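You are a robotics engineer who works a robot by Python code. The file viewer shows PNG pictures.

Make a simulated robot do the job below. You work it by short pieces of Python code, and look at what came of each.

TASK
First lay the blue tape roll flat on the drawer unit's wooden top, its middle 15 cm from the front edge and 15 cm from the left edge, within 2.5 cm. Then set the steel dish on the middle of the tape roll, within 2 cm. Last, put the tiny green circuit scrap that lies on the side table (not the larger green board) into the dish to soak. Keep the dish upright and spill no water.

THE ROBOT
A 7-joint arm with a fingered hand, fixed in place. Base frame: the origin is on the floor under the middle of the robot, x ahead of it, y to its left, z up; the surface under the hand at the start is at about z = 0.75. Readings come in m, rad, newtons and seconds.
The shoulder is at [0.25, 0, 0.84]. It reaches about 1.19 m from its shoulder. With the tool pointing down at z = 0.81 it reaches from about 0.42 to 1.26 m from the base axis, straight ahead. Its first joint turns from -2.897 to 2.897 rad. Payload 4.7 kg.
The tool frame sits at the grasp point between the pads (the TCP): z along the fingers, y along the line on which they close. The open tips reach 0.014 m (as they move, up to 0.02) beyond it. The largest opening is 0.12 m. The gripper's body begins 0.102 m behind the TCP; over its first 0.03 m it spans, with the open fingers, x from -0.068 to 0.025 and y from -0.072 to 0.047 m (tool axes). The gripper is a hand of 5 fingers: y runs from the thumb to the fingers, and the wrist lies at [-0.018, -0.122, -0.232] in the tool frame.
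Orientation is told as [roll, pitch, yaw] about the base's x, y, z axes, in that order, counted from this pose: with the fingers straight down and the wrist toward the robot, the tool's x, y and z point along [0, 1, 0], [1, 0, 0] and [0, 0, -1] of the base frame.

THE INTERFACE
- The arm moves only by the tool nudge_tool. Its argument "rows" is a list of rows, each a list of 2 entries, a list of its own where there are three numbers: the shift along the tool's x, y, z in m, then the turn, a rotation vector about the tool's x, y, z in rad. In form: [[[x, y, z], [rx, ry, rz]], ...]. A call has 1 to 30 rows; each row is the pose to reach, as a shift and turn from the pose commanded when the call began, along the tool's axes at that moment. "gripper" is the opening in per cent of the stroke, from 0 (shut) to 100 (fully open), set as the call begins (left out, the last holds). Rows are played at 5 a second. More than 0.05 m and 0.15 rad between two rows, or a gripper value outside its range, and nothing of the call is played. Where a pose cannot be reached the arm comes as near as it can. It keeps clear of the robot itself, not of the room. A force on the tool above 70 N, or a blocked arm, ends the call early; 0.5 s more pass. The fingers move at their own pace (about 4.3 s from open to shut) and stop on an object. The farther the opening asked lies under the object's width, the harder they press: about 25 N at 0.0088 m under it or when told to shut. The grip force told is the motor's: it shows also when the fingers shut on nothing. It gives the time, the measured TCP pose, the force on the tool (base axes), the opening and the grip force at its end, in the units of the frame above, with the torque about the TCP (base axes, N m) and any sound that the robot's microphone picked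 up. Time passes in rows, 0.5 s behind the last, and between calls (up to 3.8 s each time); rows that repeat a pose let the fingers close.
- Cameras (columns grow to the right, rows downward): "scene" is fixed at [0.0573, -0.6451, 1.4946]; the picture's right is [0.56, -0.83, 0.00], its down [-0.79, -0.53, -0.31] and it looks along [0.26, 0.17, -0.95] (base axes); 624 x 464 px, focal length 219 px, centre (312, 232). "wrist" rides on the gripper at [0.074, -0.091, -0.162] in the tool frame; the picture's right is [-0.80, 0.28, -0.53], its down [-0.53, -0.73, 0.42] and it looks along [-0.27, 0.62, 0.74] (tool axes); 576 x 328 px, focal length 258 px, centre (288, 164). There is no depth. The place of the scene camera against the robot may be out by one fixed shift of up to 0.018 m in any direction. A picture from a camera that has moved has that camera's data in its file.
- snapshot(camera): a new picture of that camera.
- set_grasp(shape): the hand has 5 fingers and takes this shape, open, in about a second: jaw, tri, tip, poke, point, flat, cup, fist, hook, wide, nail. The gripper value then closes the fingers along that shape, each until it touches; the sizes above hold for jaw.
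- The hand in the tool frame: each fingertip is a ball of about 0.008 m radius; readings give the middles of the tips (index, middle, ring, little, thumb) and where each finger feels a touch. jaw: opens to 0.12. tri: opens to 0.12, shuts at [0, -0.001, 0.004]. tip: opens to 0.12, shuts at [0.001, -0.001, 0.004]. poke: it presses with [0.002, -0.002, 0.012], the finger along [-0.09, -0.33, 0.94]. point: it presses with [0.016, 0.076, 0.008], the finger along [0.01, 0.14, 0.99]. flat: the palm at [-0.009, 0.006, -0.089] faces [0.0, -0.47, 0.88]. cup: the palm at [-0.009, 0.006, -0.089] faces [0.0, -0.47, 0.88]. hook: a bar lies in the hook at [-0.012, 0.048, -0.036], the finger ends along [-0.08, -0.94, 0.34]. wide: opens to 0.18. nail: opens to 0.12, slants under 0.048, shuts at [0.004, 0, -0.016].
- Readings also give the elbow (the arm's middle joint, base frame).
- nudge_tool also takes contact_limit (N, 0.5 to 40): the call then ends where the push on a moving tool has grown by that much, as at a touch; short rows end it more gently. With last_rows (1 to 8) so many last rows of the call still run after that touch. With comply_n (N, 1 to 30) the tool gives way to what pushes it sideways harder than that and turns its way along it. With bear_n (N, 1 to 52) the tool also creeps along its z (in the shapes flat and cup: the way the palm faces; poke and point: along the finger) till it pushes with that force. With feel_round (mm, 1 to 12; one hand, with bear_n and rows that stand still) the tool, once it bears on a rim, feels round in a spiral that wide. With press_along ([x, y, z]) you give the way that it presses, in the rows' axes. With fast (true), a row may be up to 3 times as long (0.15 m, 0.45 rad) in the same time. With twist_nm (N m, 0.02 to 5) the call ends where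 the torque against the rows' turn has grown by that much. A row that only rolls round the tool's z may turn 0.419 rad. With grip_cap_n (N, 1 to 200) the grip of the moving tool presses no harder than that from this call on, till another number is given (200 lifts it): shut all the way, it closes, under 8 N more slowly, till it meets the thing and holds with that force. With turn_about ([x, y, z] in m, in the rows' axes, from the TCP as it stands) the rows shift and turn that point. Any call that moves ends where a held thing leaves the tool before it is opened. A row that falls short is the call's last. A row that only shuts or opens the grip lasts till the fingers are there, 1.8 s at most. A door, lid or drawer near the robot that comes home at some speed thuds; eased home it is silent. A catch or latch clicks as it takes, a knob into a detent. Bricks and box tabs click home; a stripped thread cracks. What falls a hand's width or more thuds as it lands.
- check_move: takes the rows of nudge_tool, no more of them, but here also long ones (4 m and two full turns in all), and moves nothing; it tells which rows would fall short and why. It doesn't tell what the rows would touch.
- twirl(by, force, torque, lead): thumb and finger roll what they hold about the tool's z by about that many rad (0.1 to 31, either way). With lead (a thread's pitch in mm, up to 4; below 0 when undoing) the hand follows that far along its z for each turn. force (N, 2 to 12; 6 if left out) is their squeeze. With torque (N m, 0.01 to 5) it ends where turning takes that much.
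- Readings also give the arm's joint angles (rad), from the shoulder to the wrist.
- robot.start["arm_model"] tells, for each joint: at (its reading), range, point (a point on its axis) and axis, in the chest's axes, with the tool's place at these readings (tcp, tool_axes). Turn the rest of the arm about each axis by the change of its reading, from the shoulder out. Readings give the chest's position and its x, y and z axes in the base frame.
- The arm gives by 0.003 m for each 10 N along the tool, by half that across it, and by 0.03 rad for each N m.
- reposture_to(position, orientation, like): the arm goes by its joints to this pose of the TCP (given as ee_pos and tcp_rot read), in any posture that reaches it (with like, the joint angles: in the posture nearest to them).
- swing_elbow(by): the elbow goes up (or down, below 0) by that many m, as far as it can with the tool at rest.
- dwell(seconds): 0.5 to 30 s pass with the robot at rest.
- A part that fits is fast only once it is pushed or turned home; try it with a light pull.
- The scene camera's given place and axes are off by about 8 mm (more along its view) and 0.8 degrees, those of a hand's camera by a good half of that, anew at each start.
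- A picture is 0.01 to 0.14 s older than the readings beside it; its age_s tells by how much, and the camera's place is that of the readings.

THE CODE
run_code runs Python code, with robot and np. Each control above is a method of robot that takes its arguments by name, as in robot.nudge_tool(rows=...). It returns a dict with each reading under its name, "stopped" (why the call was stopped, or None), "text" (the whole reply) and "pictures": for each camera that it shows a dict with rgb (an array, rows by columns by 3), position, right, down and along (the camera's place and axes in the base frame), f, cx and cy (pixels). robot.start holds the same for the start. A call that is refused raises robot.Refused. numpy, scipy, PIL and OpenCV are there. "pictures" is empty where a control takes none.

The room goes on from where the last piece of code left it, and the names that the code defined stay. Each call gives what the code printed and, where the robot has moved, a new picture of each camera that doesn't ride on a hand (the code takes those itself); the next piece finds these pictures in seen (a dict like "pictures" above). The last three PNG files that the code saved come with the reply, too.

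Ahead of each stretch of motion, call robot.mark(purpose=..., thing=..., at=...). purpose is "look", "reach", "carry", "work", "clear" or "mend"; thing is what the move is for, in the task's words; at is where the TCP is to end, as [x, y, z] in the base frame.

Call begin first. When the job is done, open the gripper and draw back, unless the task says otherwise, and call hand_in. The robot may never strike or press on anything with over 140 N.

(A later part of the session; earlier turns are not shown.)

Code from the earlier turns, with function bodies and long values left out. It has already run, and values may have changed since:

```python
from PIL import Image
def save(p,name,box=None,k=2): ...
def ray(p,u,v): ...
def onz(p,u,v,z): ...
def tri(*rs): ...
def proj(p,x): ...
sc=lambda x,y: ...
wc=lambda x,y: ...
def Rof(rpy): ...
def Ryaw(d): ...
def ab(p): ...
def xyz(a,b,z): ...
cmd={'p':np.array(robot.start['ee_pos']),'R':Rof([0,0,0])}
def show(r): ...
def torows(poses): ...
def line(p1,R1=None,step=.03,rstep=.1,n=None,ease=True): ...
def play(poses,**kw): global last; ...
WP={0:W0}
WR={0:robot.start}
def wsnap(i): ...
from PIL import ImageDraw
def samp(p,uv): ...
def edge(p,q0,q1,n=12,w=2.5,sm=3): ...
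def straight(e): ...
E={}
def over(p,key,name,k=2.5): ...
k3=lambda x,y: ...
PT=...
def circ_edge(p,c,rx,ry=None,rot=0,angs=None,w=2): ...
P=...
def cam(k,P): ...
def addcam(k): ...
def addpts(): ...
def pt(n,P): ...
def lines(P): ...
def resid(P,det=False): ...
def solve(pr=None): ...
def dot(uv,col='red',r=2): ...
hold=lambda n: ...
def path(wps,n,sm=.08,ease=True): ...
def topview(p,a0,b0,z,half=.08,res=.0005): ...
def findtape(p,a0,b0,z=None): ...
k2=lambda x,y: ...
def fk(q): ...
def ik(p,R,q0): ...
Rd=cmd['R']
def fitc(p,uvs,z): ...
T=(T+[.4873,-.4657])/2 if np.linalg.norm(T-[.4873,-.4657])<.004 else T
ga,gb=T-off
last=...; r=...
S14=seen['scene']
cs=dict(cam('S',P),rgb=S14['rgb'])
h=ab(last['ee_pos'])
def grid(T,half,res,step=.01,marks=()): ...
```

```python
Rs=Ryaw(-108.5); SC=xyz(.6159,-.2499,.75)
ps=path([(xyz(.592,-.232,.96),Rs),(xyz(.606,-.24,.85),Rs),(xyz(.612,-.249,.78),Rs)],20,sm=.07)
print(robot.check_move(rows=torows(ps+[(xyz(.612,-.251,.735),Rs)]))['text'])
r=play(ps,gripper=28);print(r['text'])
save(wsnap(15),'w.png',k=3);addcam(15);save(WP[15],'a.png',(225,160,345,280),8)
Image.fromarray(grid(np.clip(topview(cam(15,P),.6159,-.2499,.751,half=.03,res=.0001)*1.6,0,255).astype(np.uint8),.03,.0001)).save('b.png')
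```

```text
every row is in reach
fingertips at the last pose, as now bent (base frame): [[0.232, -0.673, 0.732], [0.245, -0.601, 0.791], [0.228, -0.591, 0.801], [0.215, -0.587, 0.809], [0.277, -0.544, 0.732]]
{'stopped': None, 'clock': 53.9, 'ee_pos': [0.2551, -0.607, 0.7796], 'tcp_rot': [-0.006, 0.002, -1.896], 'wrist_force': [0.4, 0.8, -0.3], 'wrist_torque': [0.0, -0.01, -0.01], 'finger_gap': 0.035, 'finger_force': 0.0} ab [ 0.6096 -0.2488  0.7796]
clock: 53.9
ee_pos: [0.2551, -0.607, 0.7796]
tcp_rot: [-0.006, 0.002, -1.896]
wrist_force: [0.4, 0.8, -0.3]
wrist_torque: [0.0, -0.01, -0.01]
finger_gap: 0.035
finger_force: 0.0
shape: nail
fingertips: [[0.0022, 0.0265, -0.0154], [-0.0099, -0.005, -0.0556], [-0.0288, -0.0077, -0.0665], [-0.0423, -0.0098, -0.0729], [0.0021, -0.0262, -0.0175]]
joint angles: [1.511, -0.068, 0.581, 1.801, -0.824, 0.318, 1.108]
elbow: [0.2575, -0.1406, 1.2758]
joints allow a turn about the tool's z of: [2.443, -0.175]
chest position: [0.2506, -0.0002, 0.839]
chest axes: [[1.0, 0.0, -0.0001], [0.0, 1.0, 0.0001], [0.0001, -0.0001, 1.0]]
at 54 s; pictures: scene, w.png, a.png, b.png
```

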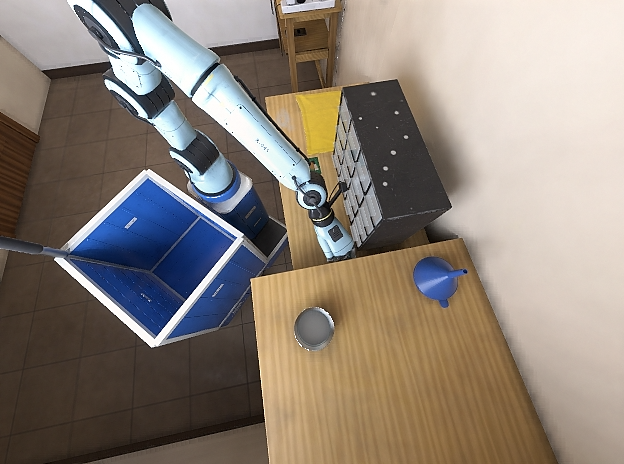

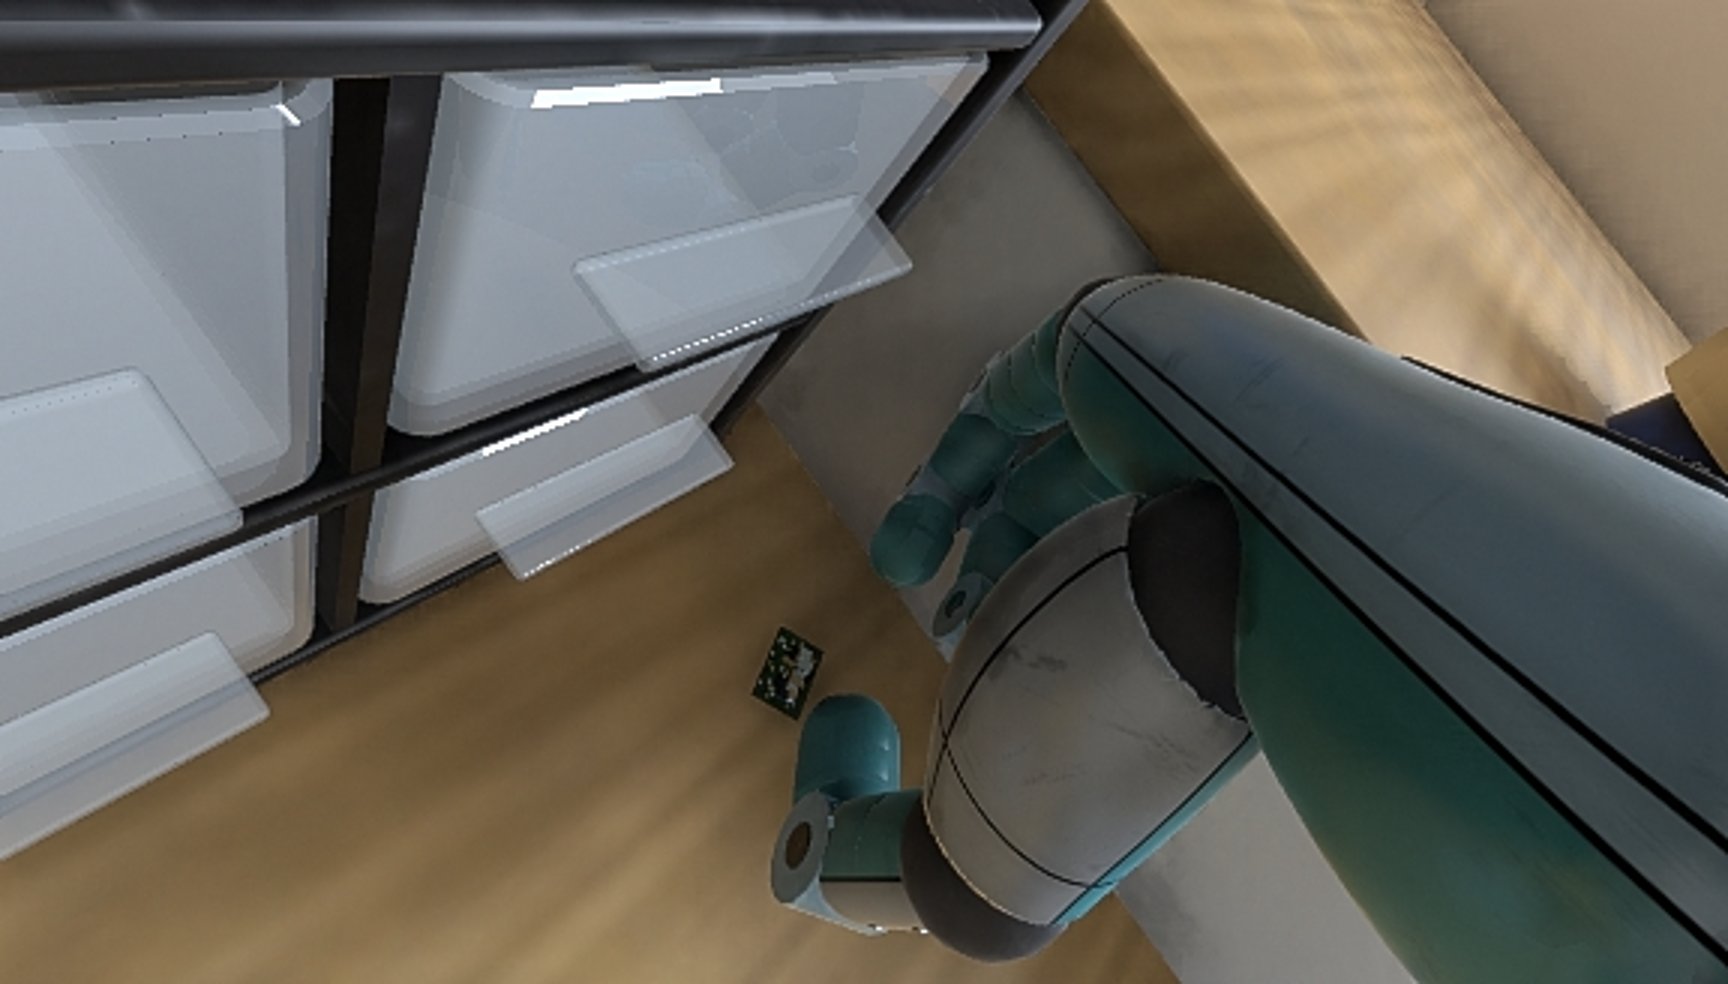

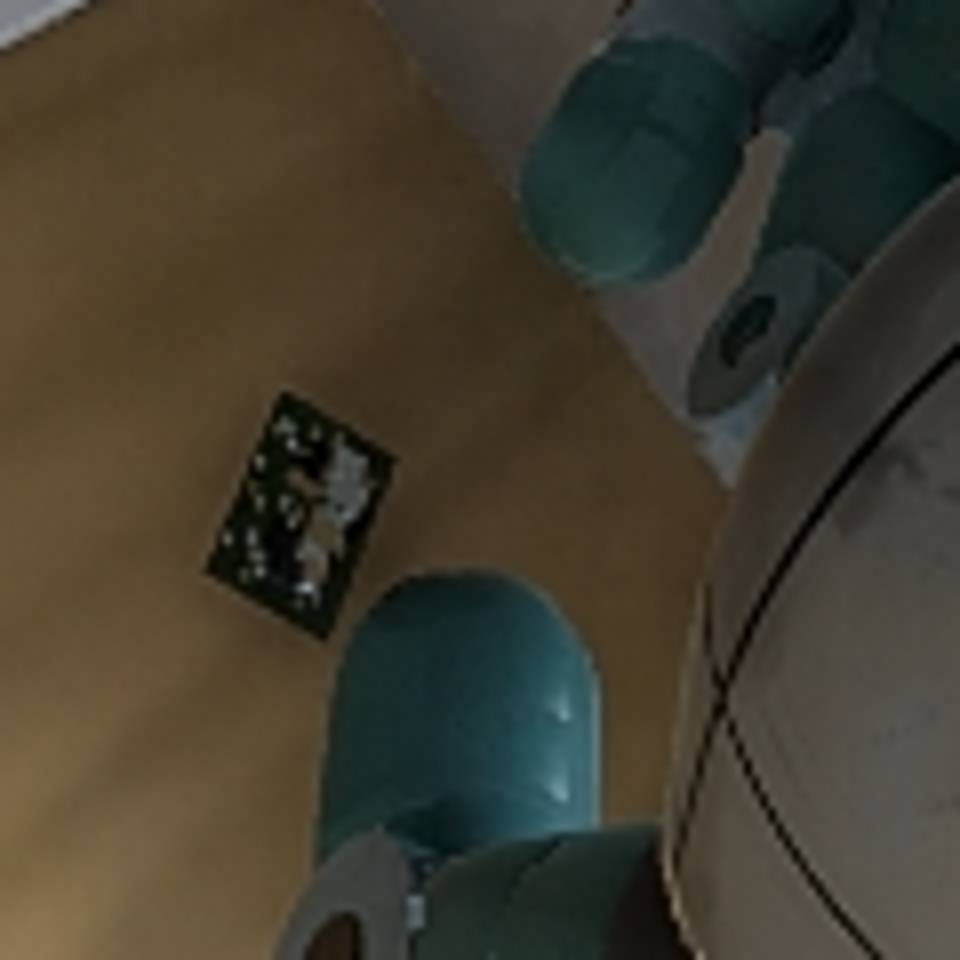

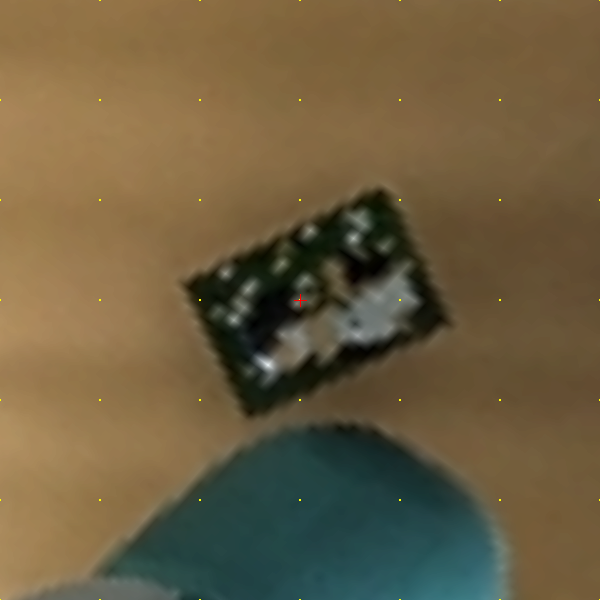

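```python
W15=WP[15]
PT['scrap'][14]=tuple(proj(cam(14,P),xyz(.6159,-.2499,.751)));PT['scrap'][15]=tuple(proj(cam(15,P),xyz(.6157,-.2515,.751)))
E[14,'uleft']=edge(WP[14],k3(315,195),k3(730,870),8)
E[14,'uback']=edge(WP[14],k3(1000,12),k3(1180,260),6)
PT['h1']={1:(160+45.5,150+56.2),6:(60+55.7,42.0),14:k3(243,638),15:k3(734,463)}
PT['h2']={1:(160+19,150+41.3),6:(60+6.5,12.8),14:k3(42,718),15:k3(520,580)}
addpts();solve(('u','tz','scrap','w','h'))
c=cam(15,P);R=Rof(last['tcp_rot']);p=np.array(last['ee_pos'])
print('scrap in tool',R.T@(pt('scrap',P)-p))
print('body',[ab(onz(c,*k3(*q),.865)) for q in [(1022,87),(1160,268)]])
im=Image.fromarray(np.clip(W15['rgb']*1.5,0,255).astype(np.uint8)).crop((225,160,345,280)).resize((960,960),Image.BICUBIC);d=ImageDraw.Draw(im)
for t in (last['fingertips'][0],last['fingertips'][4]):
    x=p+R@t;u,v=(proj(c,x)-[225,160])*8;rr=8*c['f']*.008/((x-c['position'])@c['along']);d.ellipse([u-rr,v-rr,u+rr,v+rr],outline='red')
im.save('a.png')
```

```text
cost 886.0300936132705 485
ua 0.3376±0.0012; ub -0.3185±0.0011; ubk 0.9485±0.0013; uz 0.8950±0.0014; tz 0.7496±0.0015; w0 0.0030±0.0012; w1 0.0032±0.0009; w2 -0.0004±0.0016; w3 0.0149±0.0018; w4 0.0020±0.0018; w5 -0.0023±0.0019; wf -0.0060±0.0030; scrap_a 0.6143±0.0008; scrap_b -0.2512±0.0008; h1_a 0.6649±0.0008; h1_b -0.2457±0.0008; h1_z 0.7955±0.0016; h2_a 0.6646±0.0008; h2_b -0.1898±0.0008; h2_z 0.7947±0.0016
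{('p', 'scrap', 14): array([-6.6,  8.4]), ('p', 'h1', 6): array([ 2. , -0.7]), ('p', 'h1', 14): array([-0.2,  2.2]), ('l', 'uback', 14): array([  28.2,   -0. ,  -28.3,  -56.4,  -84.5, -112.9]), ('pri', 'w3'): array([2.1]), ('pri', 'n14_1'): array([45.6]), ('pri', 'n14_3'): array([-45.8]), ('pri', 'n14_4'): array([6.7]), ('pri', 'n14_5'): array([13.4])}
scrap in tool [0.0033 0.0043 0.028 ]
body [array([ 0.7011, -0.3377,  0.865 ]), array([ 0.6429, -0.3372,  0.865 ])]
at 54 s; pictures: a.png
```

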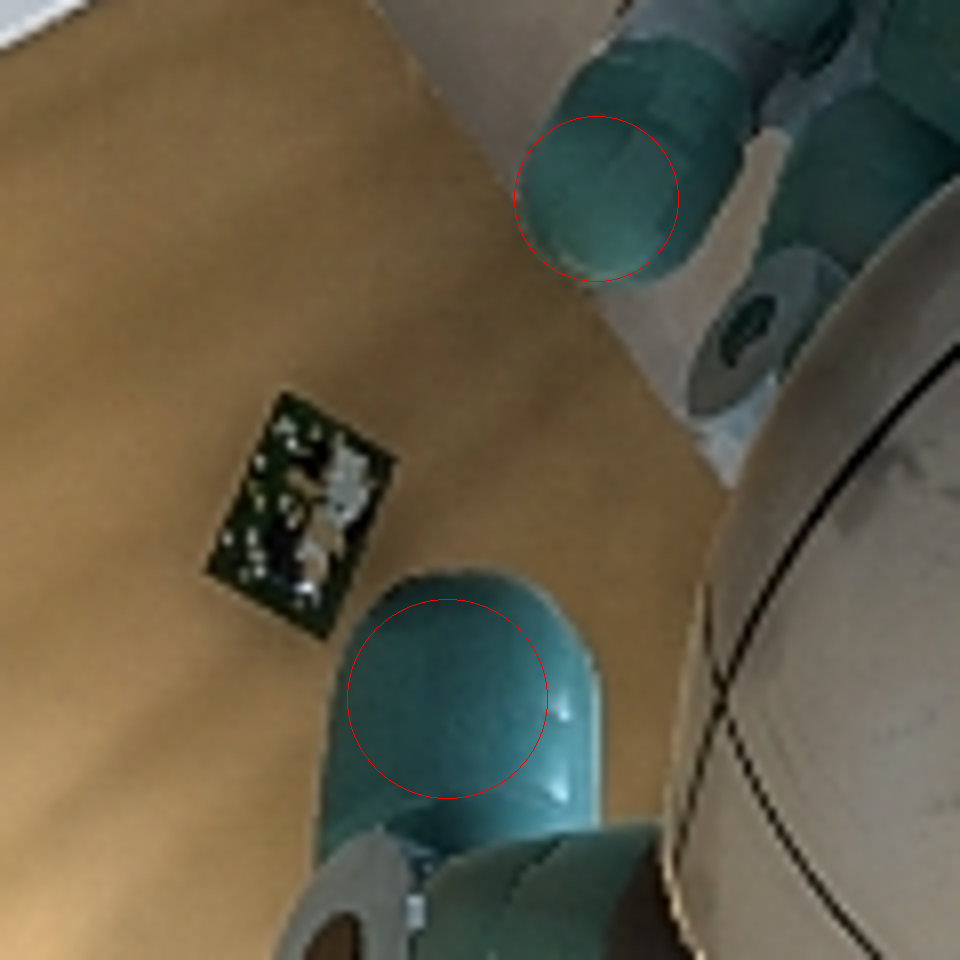

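```python
del E[14,'uback']
for i in range(6): P['n14_%d'%i]=0.
solve(('u','tz','scrap','w','h'))
c=cam(15,P)
print('scrap in tool',R.T@(pt('scrap',P)-p), R.T@(onz(c,*PT['scrap'][15],.7512)-p))
for t,uv in ((last['fingertips'][0],(225+610/8,160+197/8)),(last['fingertips'][4],(225+465/8,160+700/8))):
    x=p+R@t; print(t,R.T@(onz(c,*uv,x[2])-p))
```

```text
cost 39.09537685825714 479
ua 0.3391±0.0011; ub -0.3166±0.0010; ubk 0.9479±0.0012; uz 0.8955±0.0014; tz 0.7494±0.0015; w0 0.0018±0.0011; w1 0.0020±0.0008; w2 -0.0017±0.0015; w3 0.0132±0.0016; w4 0.0023±0.0017; w5 -0.0006±0.0017; wf 0.0004±0.0026; scrap_a 0.6151±0.0007; scrap_b -0.2495±0.0007; h1_a 0.6653±0.0007; h1_b -0.2442±0.0007; h1_z 0.7955±0.0015; h2_a 0.6656±0.0007; h2_b -0.1885±0.0007; h2_z 0.7947±0.0016
{}
scrap in tool [0.0048 0.0031 0.0282] [0.0048 0.0033 0.0284]
[0.0022, 0.0265, -0.0154] [ 0.0024  0.0264 -0.0154]
[0.0021, -0.0262, -0.0175] [ 0.0022 -0.0265 -0.0175]
at 54 s; pictures: none, as the robot has not moved
```

```python
dlt=R@np.array([.002,.0032,.032])
robot.mark(purpose='reach',thing='tiny green circuit scrap',at=list(map(float,p+dlt-[0,0,.004])))
r=play(line(cmd['p']+dlt,n=6,ease=False),contact_limit=3);print(r['text'])
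def look(i,z=.7512,box=(225,150,345,270)):
    wsnap(i);addcam(i);c=cam(i,P);R=Rof(last['tcp_rot']);p=np.array(last['ee_pos'])
    Image.fromarray(np.clip(WP[i]['rgb']*1.5,0,255).astype(np.uint8)).crop(box).resize((960,960),Image.BICUBIC).save('a.png')
    im=Image.fromarray(grid(np.clip(topview(c,.6151,-.2495,z,half=.04,res=.0001)*1.6,0,255).astype(np.uint8),.04,.0001));d=ImageDraw.Draw(im)
    q=[ab(p+R@t) for t in (last['fingertips'][0],last['fingertips'][4])]
    d.line([((.04-(x[1]+.2495))/.0001,(.04-(x[0]-.6151))/.0001) for x in q],fill='cyan');im.save('b.png');print(q,(q[0]+q[1])/2)
look(16)
```

```text
{'stopped': None, 'clock': 55.8, 'ee_pos': [0.2543, -0.6118, 0.7489], 'tcp_rot': [-0.007, 0.001, -1.895], 'wrist_force': [0.0, 0.0, -0.1], 'wrist_torque': [-0.01, -0.05, -0.01], 'finger_gap': 0.035, 'finger_force': 0.0} ab [ 0.6124 -0.2528  0.7489]
clock: 55.8
ee_pos: [0.2543, -0.6118, 0.7489]
tcp_rot: [-0.007, 0.001, -1.895]
wrist_force: [0.0, 0.0, -0.1]
wrist_torque: [-0.01, -0.05, -0.01]
finger_gap: 0.035
finger_force: 0.0
shape: nail
fingertips: [[0.0022, 0.0265, -0.0154], [-0.0099, -0.005, -0.0556], [-0.0288, -0.0077, -0.0665], [-0.0423, -0.0098, -0.0729], [0.0021, -0.0262, -0.0175]]
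joint angles: [1.513, -0.075, 0.691, 1.745, -0.937, 0.288, 1.225]
elbow: [0.2572, -0.1578, 1.2577]
joints allow a turn about the tool's z of: [2.443, -0.175]
chest position: [0.2506, -0.0002, 0.839]
chest axes: [[1.0, 0.0, -0.0001], [0.0, 1.0, 0.0001], [0.0001, -0.0001, 1.0]]
[array([ 0.6263, -0.2755,  0.7643]), array([ 0.6028, -0.2284,  0.7664])] [ 0.6145 -0.2519  0.7653]
at 56 s; pictures: scene, a.png, b.png
```

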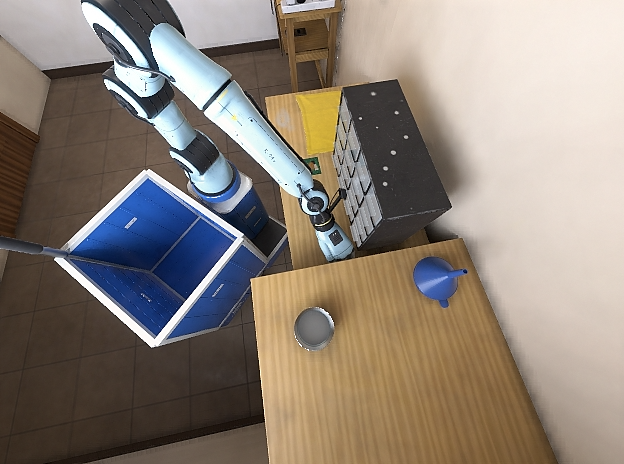

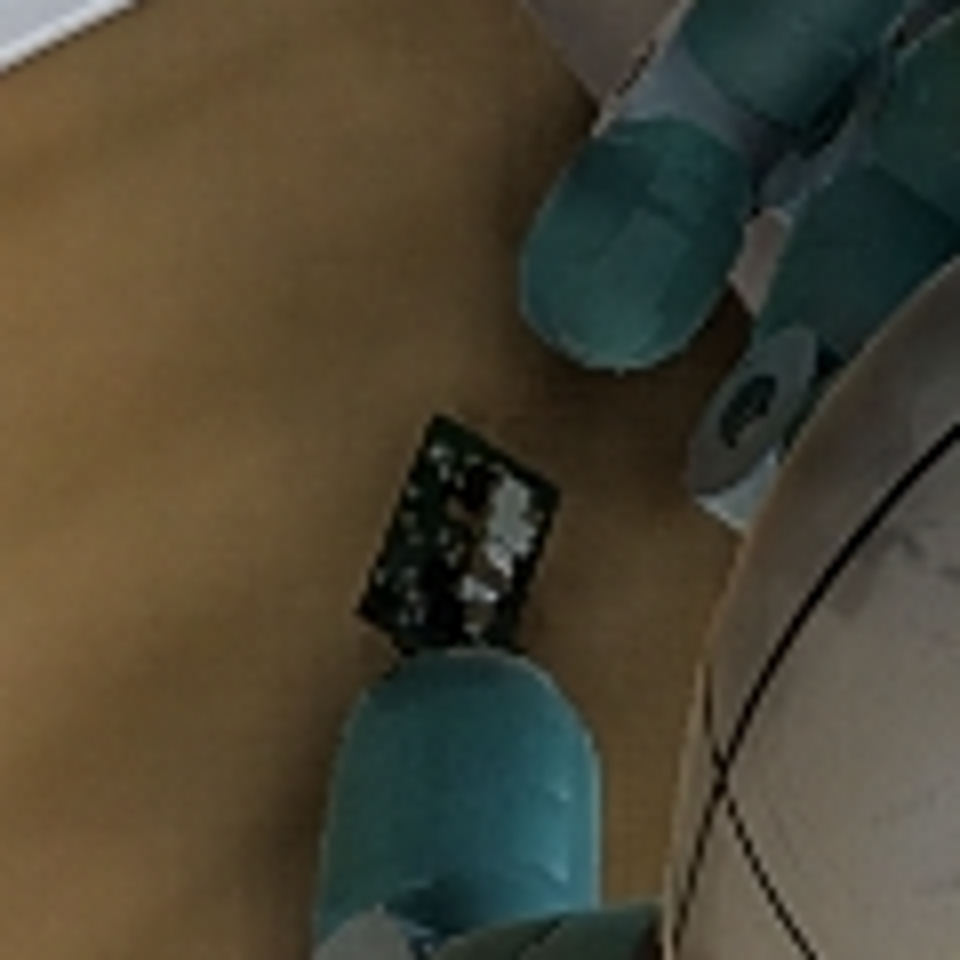

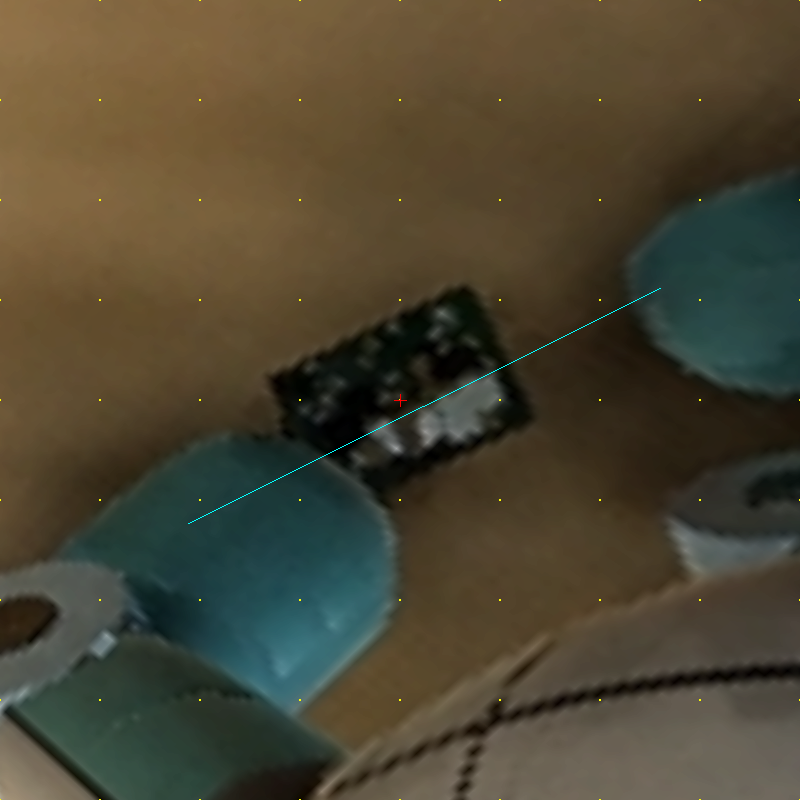

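```python
q=cmd['p']+cmd['R']@np.array([.0005,-.0015,0])
r=play([(q,cmd['R'])]*6,bear_n=3);print(r['text'])
if r['ee_pos'][2]<.746 and r['wrist_force'][2]>1.3:
    r=play(hold(8),gripper=0,grip_cap_n=5,bear_n=3);print(r['text'])
look(17)
```

```text
{'stopped': None, 'clock': 57.1, 'ee_pos': [0.2554, -0.6114, 0.7431], 'tcp_rot': [-0.008, 0.0, -1.896], 'wrist_force': [-0.4, -0.2, 3.7], 'wrist_torque': [-0.08, -0.01, -0.03], 'finger_gap': 0.0344, 'finger_force': 0.0} ab [ 0.6129 -0.2517  0.7431]
clock: 57.1
ee_pos: [0.2554, -0.6114, 0.7431]
tcp_rot: [-0.008, 0.0, -1.896]
wrist_force: [-0.4, -0.2, 3.7]
mean force: [-0.25, -0.07, 0.97]
wrist_torque: [-0.08, -0.01, -0.03]
finger_gap: 0.0344
finger_force: 0.0
shape: nail
fingertips: [[0.0024, 0.0246, -0.0157], [-0.0099, -0.005, -0.0556], [-0.0288, -0.0077, -0.0665], [-0.0423, -0.0098, -0.0729], [0.0021, -0.0262, -0.0175]]
touch: [[0.0071, 0.0198, -0.0076], -, -, -, -]
joint angles: [1.51, -0.086, 0.717, 1.735, -0.96, 0.284, 1.251]
elbow: [0.2579, -0.1574, 1.2542]
joints allow a turn about the tool's z of: [2.443, -0.175]
chest position: [0.2505, -0.0001, 0.839]
chest axes: [[1.0, -0.0001, 0.0], [0.0001, 1.0, 0.0], [0.0, 0.0, 1.0]]
{'stopped': None, 'clock': 59.9, 'ee_pos': [0.2553, -0.611, 0.7435], 'tcp_rot': [-0.008, 0.0, -1.896], 'wrist_force': [0.2, -0.6, 3.4], 'wrist_torque': [-0.03, -0.02, 0.01], 'finger_gap': 0.016, 'finger_force': 4.8} ab [ 0.6126 -0.2515  0.7435]
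clock: 59.9
ee_pos: [0.2553, -0.611, 0.7435]
tcp_rot: [-0.008, 0.0, -1.896]
wrist_force: [0.2, -0.6, 3.4]
mean force: [0.1, -0.48, 2.96]
wrist_torque: [-0.03, -0.02, 0.01]
finger_gap: 0.016
finger_force: 4.8
shape: nail
fingertips: [[0.0047, 0.0154, -0.0151], [-0.0098, -0.0045, -0.0675], [-0.0295, -0.0074, -0.0755], [-0.0441, -0.0086, -0.0822], [0.0027, -0.0206, -0.0159]]
touch: [[0.0027, 0.0091, -0.0073], -, -, -, [-0.0009, -0.0122, -0.0083]]
joint angles: [1.511, -0.084, 0.712, 1.737, -0.955, 0.284, 1.244]
elbow: [0.2582, -0.1565, 1.2535]
joints allow a turn about the tool's z of: [2.443, -0.175]
chest position: [0.2505, -0.0002, 0.839]
chest axes: [[1.0, 0.0, -0.0001], [0.0, 1.0, 0.0], [0.0001, 0.0, 1.0]]
[array([ 0.6237, -0.2632,  0.7586]), array([ 0.606 , -0.2318,  0.7594])] [ 0.6148 -0.2475  0.759 ]
at 60 s; pictures: scene, a.png, b.png
```

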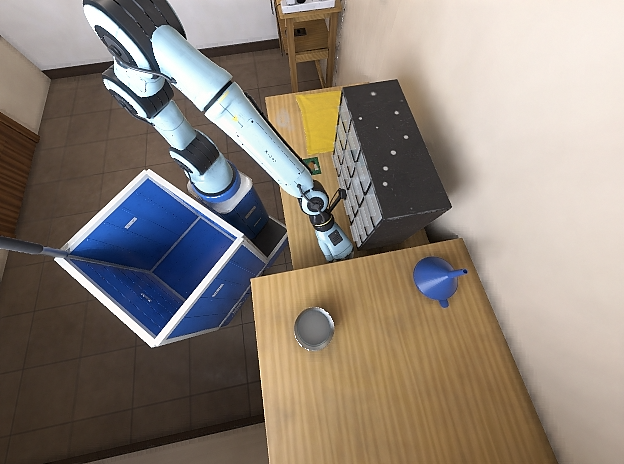

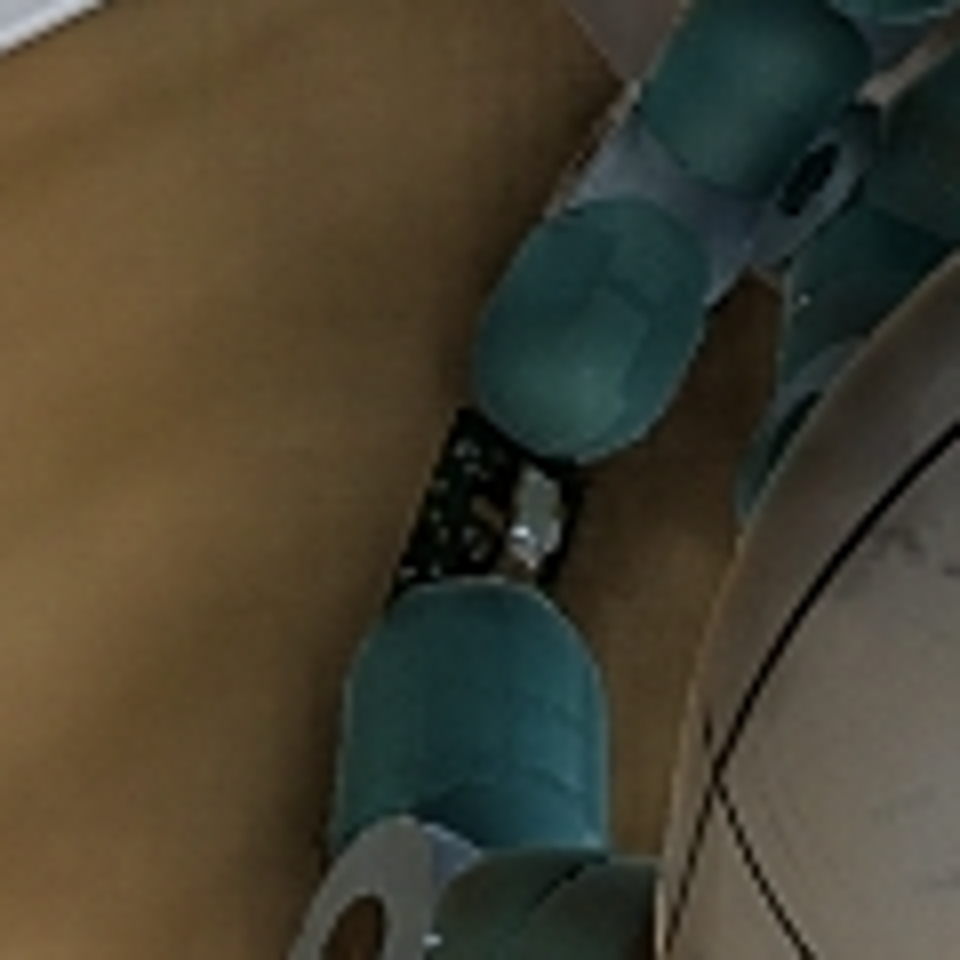

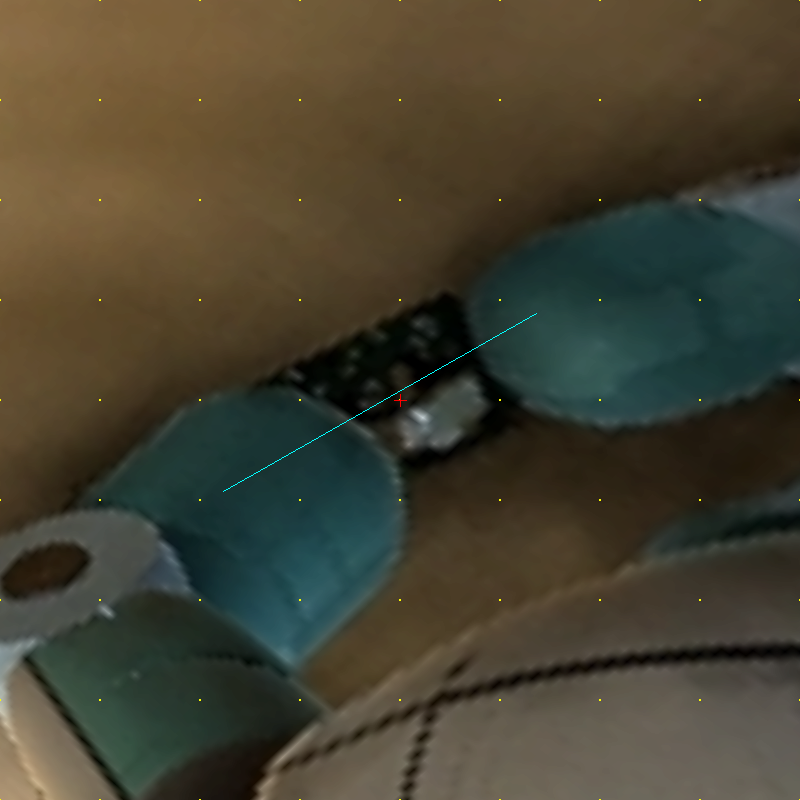

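```python
robot.mark(purpose='carry',thing='tiny green circuit scrap',at=list(map(float,xyz(T[0]-.002,T[1]-.003,.921))))
r=play(line(cmd['p']+[0,0,.032],n=4,ease=False));print(r['text'])
look(18,z=.783)
```

```text
{'stopped': None, 'clock': 61.1, 'ee_pos': [0.2565, -0.61, 0.773], 'tcp_rot': [-0.007, 0.003, -1.896], 'wrist_force': [-0.5, 0.0, 0.4], 'wrist_torque': [-0.01, 0.03, 0.0], 'finger_gap': 0.0155, 'finger_force': 4.3} ab [ 0.6127 -0.25    0.773 ]
clock: 61.1
ee_pos: [0.2565, -0.61, 0.773]
tcp_rot: [-0.007, 0.003, -1.896]
wrist_force: [-0.5, 0.0, 0.4]
wrist_torque: [-0.01, 0.03, 0.0]
finger_gap: 0.0155
finger_force: 4.3
shape: nail
fingertips: [[0.0028, 0.0151, -0.0156], [-0.0098, -0.0045, -0.0675], [-0.0295, -0.0074, -0.0755], [-0.0441, -0.0086, -0.0822], [0.0027, -0.0202, -0.0169]]
touch: [[-0.0013, 0.0091, -0.008], -, -, -, [-0.0022, -0.0128, -0.0067]]
joint angles: [1.51, -0.07, 0.611, 1.78, -0.845, 0.314, 1.129]
elbow: [0.2599, -0.1455, 1.27]
joints allow a turn about the tool's z of: [2.443, -0.175]
chest position: [0.2506, -0.0002, 0.839]
chest axes: [[1.0, 0.0, -0.0001], [0.0, 1.0, 0.0001], [0.0001, -0.0001, 1.0]]
[array([ 0.622 , -0.2622,  0.7885]), array([ 0.6063, -0.2307,  0.7899])] [ 0.6142 -0.2464  0.7892]
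at 61 s; pictures: scene, a.png, b.png
```

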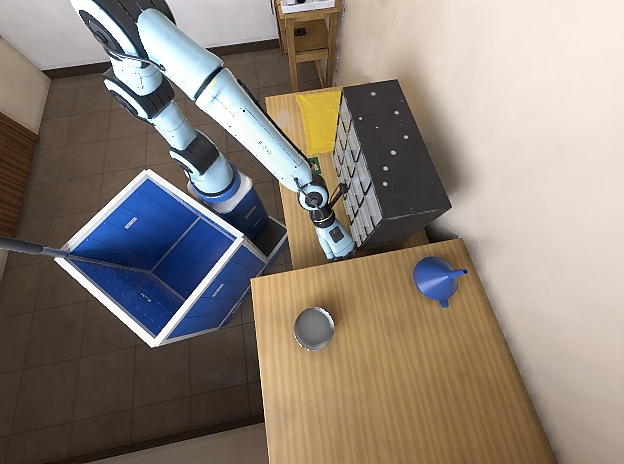

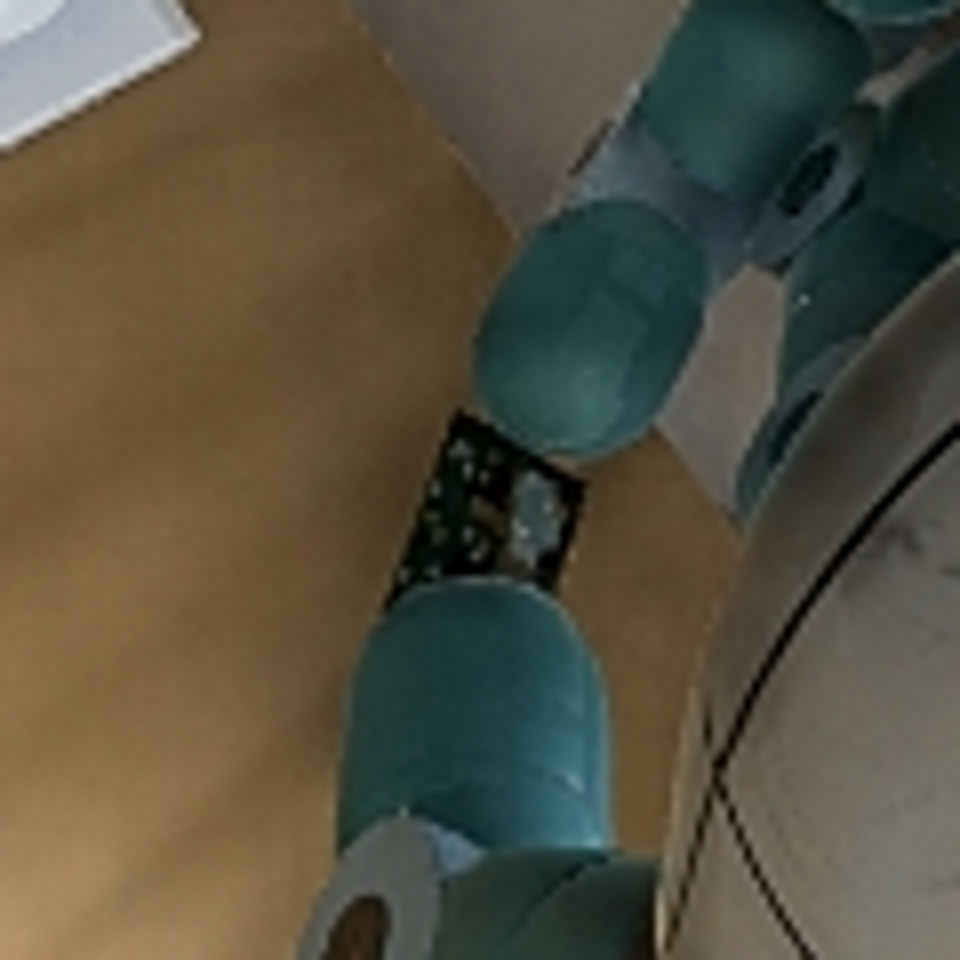

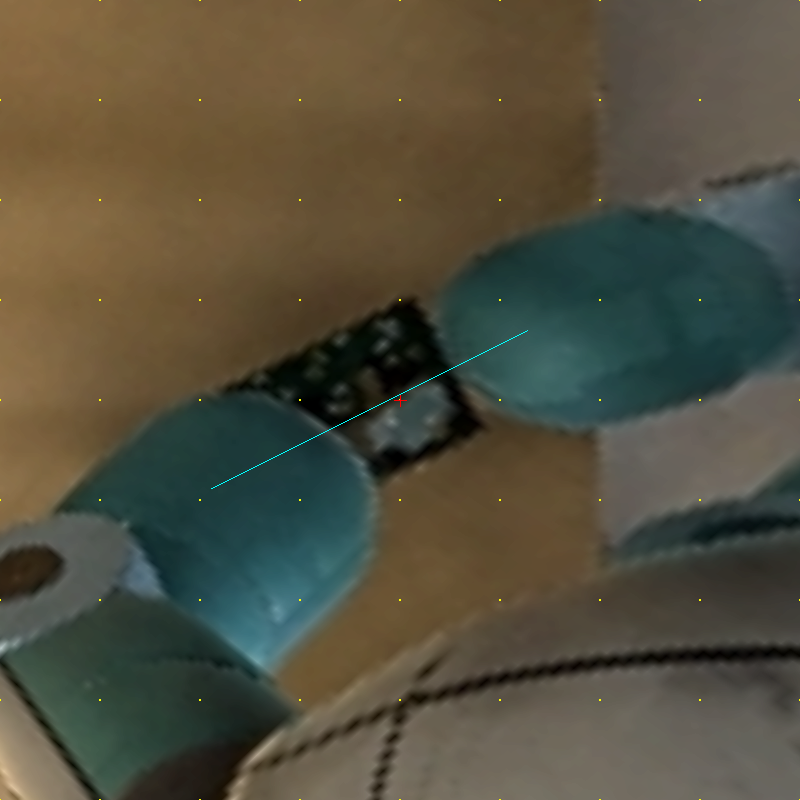

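```python
s=robot.snapshot(camera='scene')['pictures']['scene']
Image.fromarray(grid(topview(dict(cam('S',P),rgb=s['rgb']),T[0],T[1],.9445,half=.06,res=.0002),.06,.0002)).save('a.png')
D=xyz(.4873,-.4655,0)+Rs@np.array([-.003,.009,0])
da,db=ab(D)[:2]
ps=path([(xyz(.595,-.228,.84),Rs),(xyz(.565,-.24,.955),Rs),(xyz(.53,-.34,.985),Rs),(xyz(da+.005,db+.012,.985),Rs),(xyz(da,db,.955),Rs)],30,sm=.05)
print(robot.check_move(rows=torows(ps))['text'])
robot.mark(purpose='carry',thing='tiny green circuit scrap',at=list(map(float,xyz(da,db,.924))))
r=play(ps);print(r['text'])
save(wsnap(19),'w.png',k=3);addcam(19)
Image.fromarray(grid(topview(cam(19,P),.4873,-.4655,.9445,half=.06,res=.0002),.06,.0002)).save('b.png')
```

```text
every row is in reach
fingertips at the last pose, as now bent (base frame): [[0.008, -0.696, 0.968], [0.002, -0.674, 1.021], [-0.016, -0.665, 1.029], [-0.029, -0.66, 1.035], [0.019, -0.663, 0.97]]
{'stopped': None, 'clock': 67.5, 'ee_pos': [0.01, -0.68, 0.9524], 'tcp_rot': [0.0, 0.009, -1.897], 'wrist_force': [-0.4, 1.0, -0.4], 'wrist_torque': [0.0, 0.0, 0.0], 'finger_gap': 0.0155, 'finger_force': 5.0} ab [ 0.4879 -0.4738  0.9524]
clock: 67.5
ee_pos: [0.01, -0.68, 0.9524]
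tcp_rot: [0.0, 0.009, -1.897]
wrist_force: [-0.4, 1.0, -0.4]
wrist_torque: [0.0, 0.0, 0.0]
finger_gap: 0.0155
finger_force: 5.0
shape: nail
fingertips: [[0.0042, 0.0146, -0.015], [-0.0098, -0.0045, -0.0675], [-0.0301, -0.0061, -0.077], [-0.044, -0.008, -0.0838], [0.0027, -0.0201, -0.0162]]
touch: [[-0.001, 0.009, -0.0079], -, -, -, [-0.0017, -0.013, -0.0074]]
joint angles: [1.943, 0.173, 0.239, 1.491, 0.049, 0.602, -0.079]
elbow: [0.1839, -0.1658, 1.2841]
joints allow a turn about the tool's z of: [2.269, -2.094]
chest position: [0.2505, -0.0002, 0.839]
chest axes: [[1.0, 0.0, -0.0001], [0.0, 1.0, 0.0001], [0.0001, -0.0001, 1.0]]
at 67 s; pictures: scene, a.png, w.png, b.png
```

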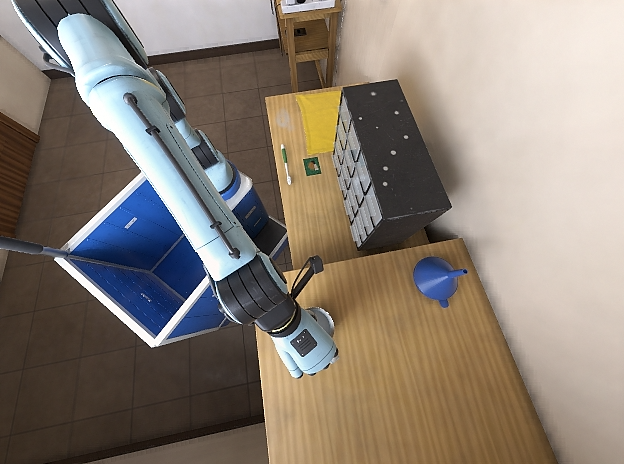

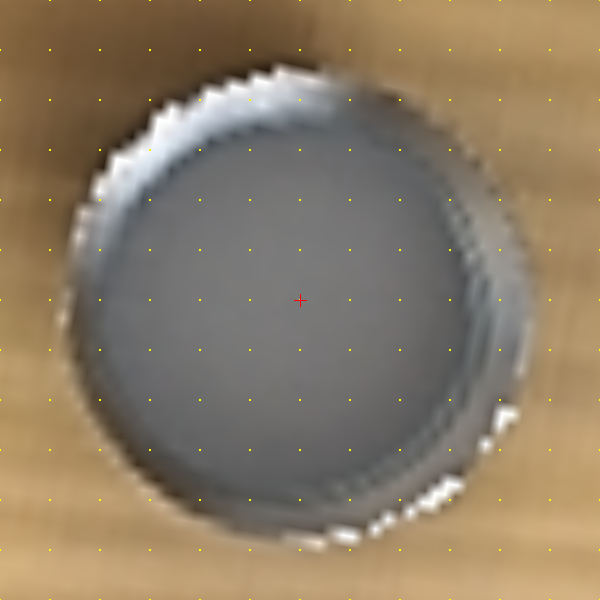

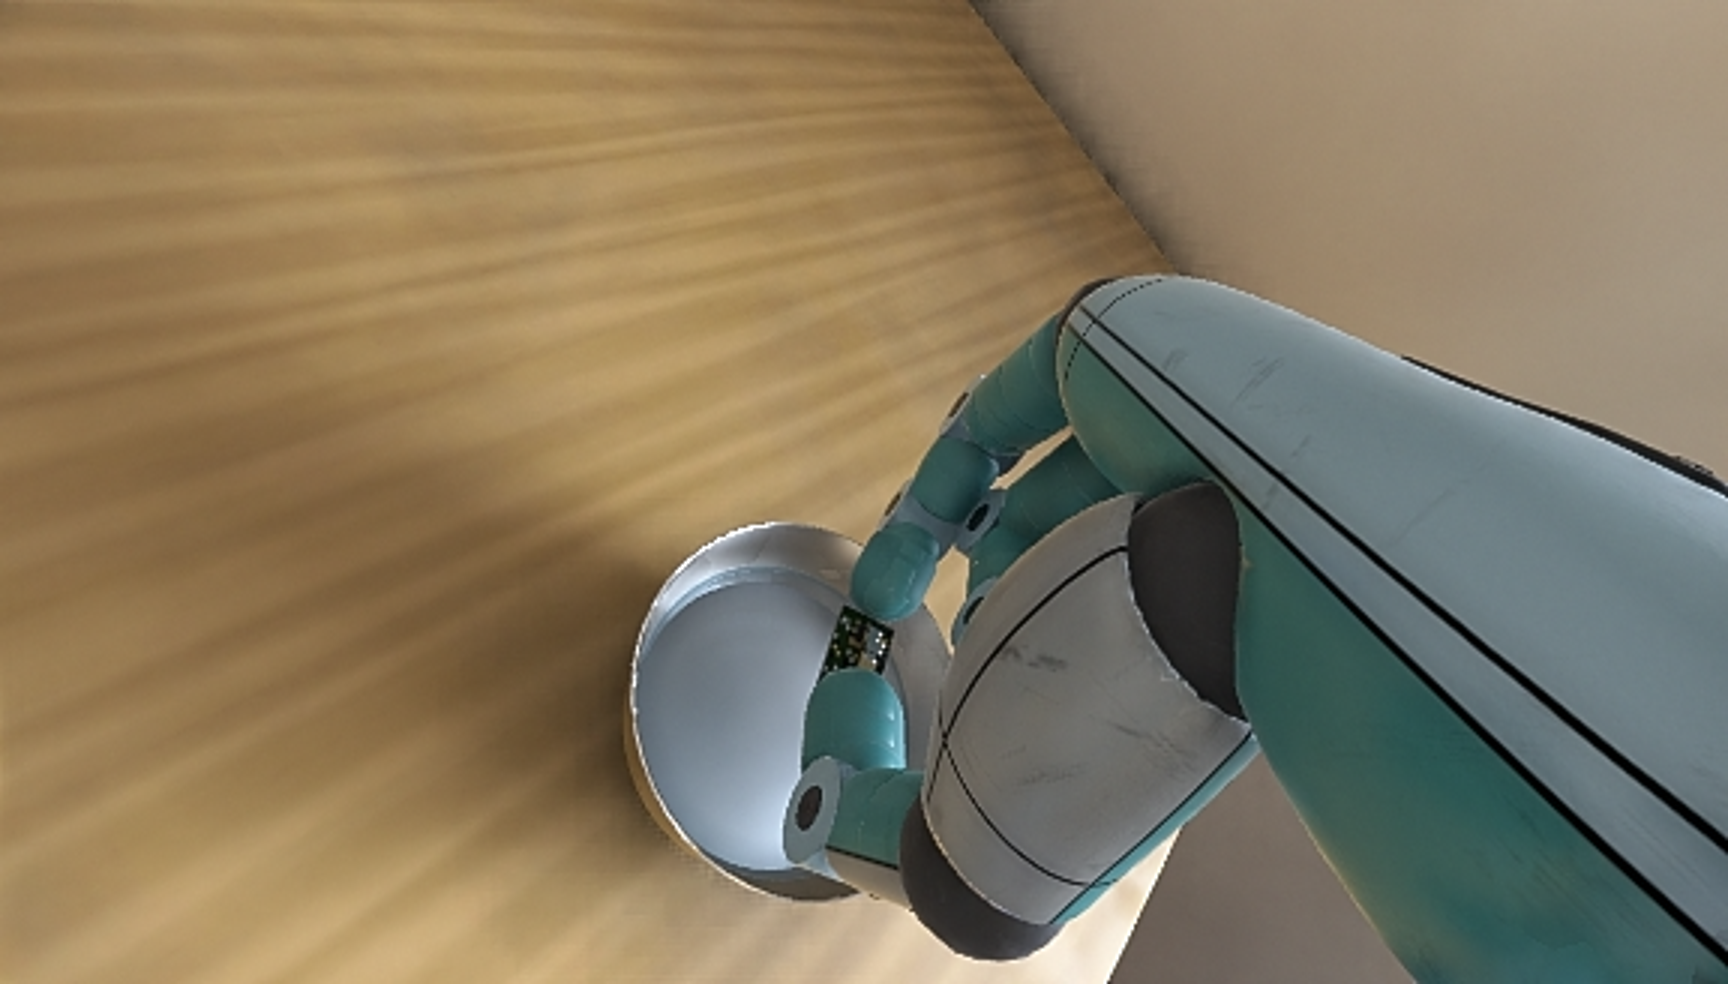

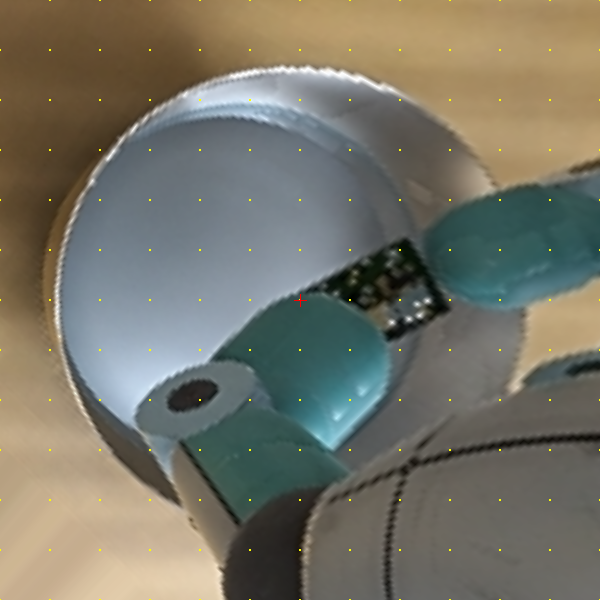

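```python
def onx(k,uv,x):
    c=cam(k,P);R=Rof(WR[k]['tcp_rot']);p=np.array(WR[k]['ee_pos']);o,d=ray(c,*uv);o=R.T@(o-p);d=R.T@d
    return o+d*(x-o[0])/d[0]
for x in (.011,.014,.017):
    print(x,'thumb IP',onx(19,k3(811,806),x),onx(15,k3(798,845),x),'index DIP',onx(19,k3(894,505),x),onx(15,k3(913,476),x))
R=Rof(last['tcp_rot']);print('dish in tool',R.T@(xyz(.4868,-.464,.9445)-np.array(last['ee_pos'])))
```

```text
0.011 thumb IP [ 0.011  -0.0469 -0.027 ] [ 0.011  -0.0528 -0.0283] index DIP [ 0.011   0.0358 -0.0171] [ 0.011   0.0422 -0.0248]
0.014 thumb IP [ 0.014  -0.0492 -0.0338] [ 0.014  -0.0547 -0.035 ] index DIP [ 0.014   0.0295 -0.0243] [ 0.014   0.0357 -0.0317]
0.017 thumb IP [ 0.017  -0.0515 -0.0405] [ 0.017  -0.0566 -0.0417] index DIP [ 0.017   0.0231 -0.0315] [ 0.017   0.0291 -0.0385]
dish in tool [ 0.0033 -0.0092  0.008 ]
at 67 s; pictures: none, as the robot has not moved
```

```python
q=cmd['p']+Rs@np.array([0,-.005,.0255])
robot.mark(purpose='carry',thing='tiny green circuit scrap',at=list(map(float,q)))
r=play(line(q,n=6,ease=False),contact_limit=2.5);print(r['text'])
save(wsnap(20),'a.png',(190,120,360,310),5);addcam(20)
if not r['stopped']:
    robot.mark(purpose='clear',thing='tiny green circuit scrap',at=list(map(float,q)))
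    r=play(hold(1),gripper=24);print(r['text'])
    save(wsnap(21),'b.png',(190,120,360,310),5);addcam(21)
```

```text
{'stopped': "stopped in row 6: the force on the tool changed by as much as was asked; the commanded pose now lies on the row's line, as far along as the tool got", 'clock': 69.4, 'ee_pos': [0.011, -0.677, 0.9337], 'tcp_rot': [0.0, 0.008, -1.897], 'wrist_force': [0.3, -1.3, -0.6], 'wrist_torque': [0.03, 0.01, -0.01], 'finger_gap': 0.0151, 'finger_force': 5.2} ab [ 0.4865 -0.4709  0.9337]
clock: 69.4
ee_pos: [0.011, -0.677, 0.9337]
tcp_rot: [0.0, 0.008, -1.897]
wrist_force: [0.3, -1.3, -0.6]
wrist_torque: [0.03, 0.01, -0.01]
finger_gap: 0.0151
finger_force: 5.2
shape: nail
fingertips: [[0.0042, 0.0146, -0.015], [-0.0098, -0.0045, -0.0675], [-0.0301, -0.0061, -0.077], [-0.044, -0.008, -0.0838], [0.0027, -0.0201, -0.0162]]
touch: [[-0.0007, 0.0094, -0.0074], -, -, -, [-0.0019, -0.013, -0.007]]
joint angles: [1.943, 0.166, 0.262, 1.518, 0.052, 0.559, -0.084]
elbow: [0.1881, -0.1674, 1.2835]
joints allow a turn about the tool's z of: [2.443, -2.269]
chest position: [0.2505, -0.0002, 0.839]
chest axes: [[1.0, 0.0, -0.0001], [0.0, 1.0, 0.0001], [0.0001, -0.0001, 1.0]]
stopped in row 6: the force on the tool changed by as much as was asked; the commanded pose now lies on the row's line, as far along as the tool got
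at 69 s; pictures: scene, a.png
```

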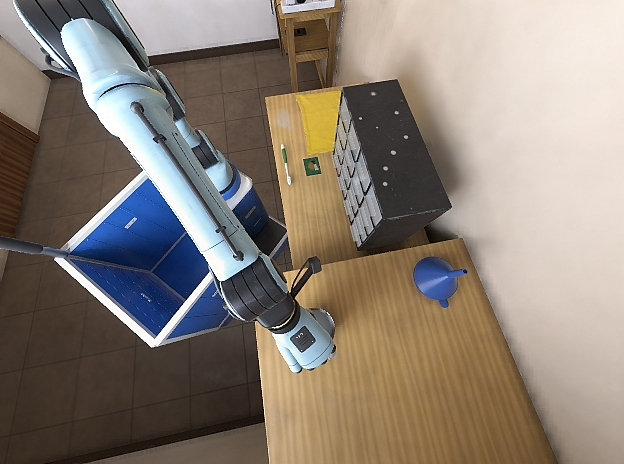

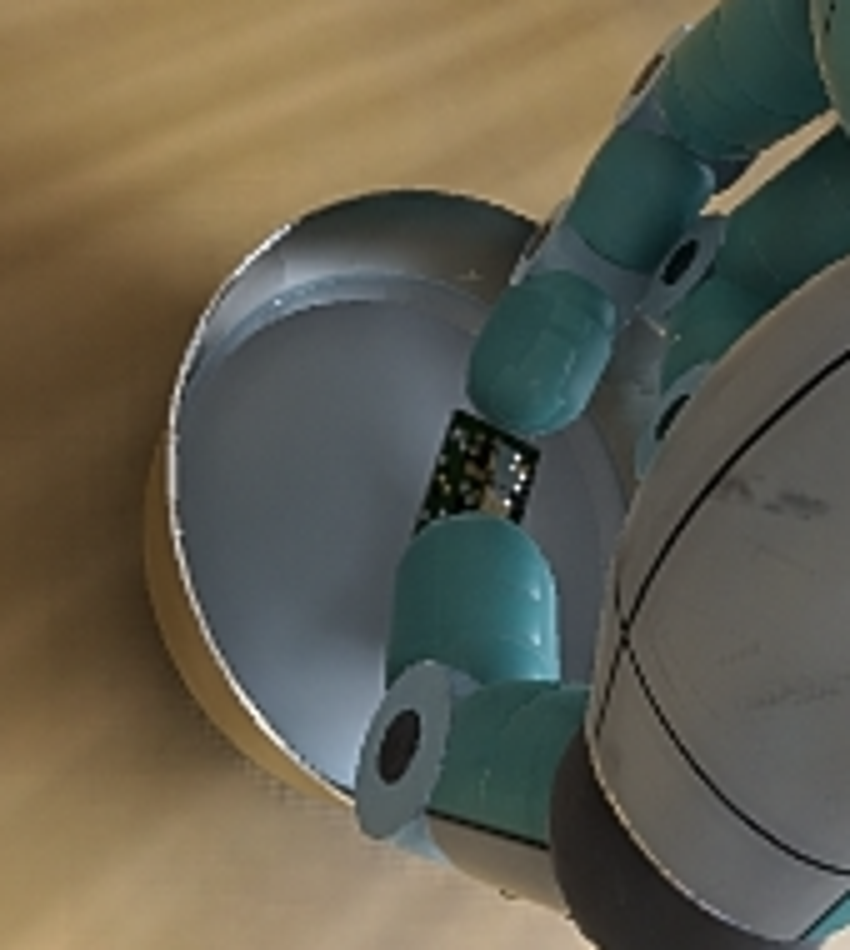

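```python
Image.fromarray(np.hstack([grid(topview(cam(k,P),.4873,-.4655,.9445,half=.06,res=.0002),.06,.0002) for k in (19,20)])).save('b.png')
R=Rof(last['tcp_rot']);print('dish in tool',R.T@(xyz(.4868,-.464,.9445)-np.array(last['ee_pos'])))
```

```text
dish in tool [ 0.0034 -0.0062 -0.0108]
at 69 s; pictures: b.png
```

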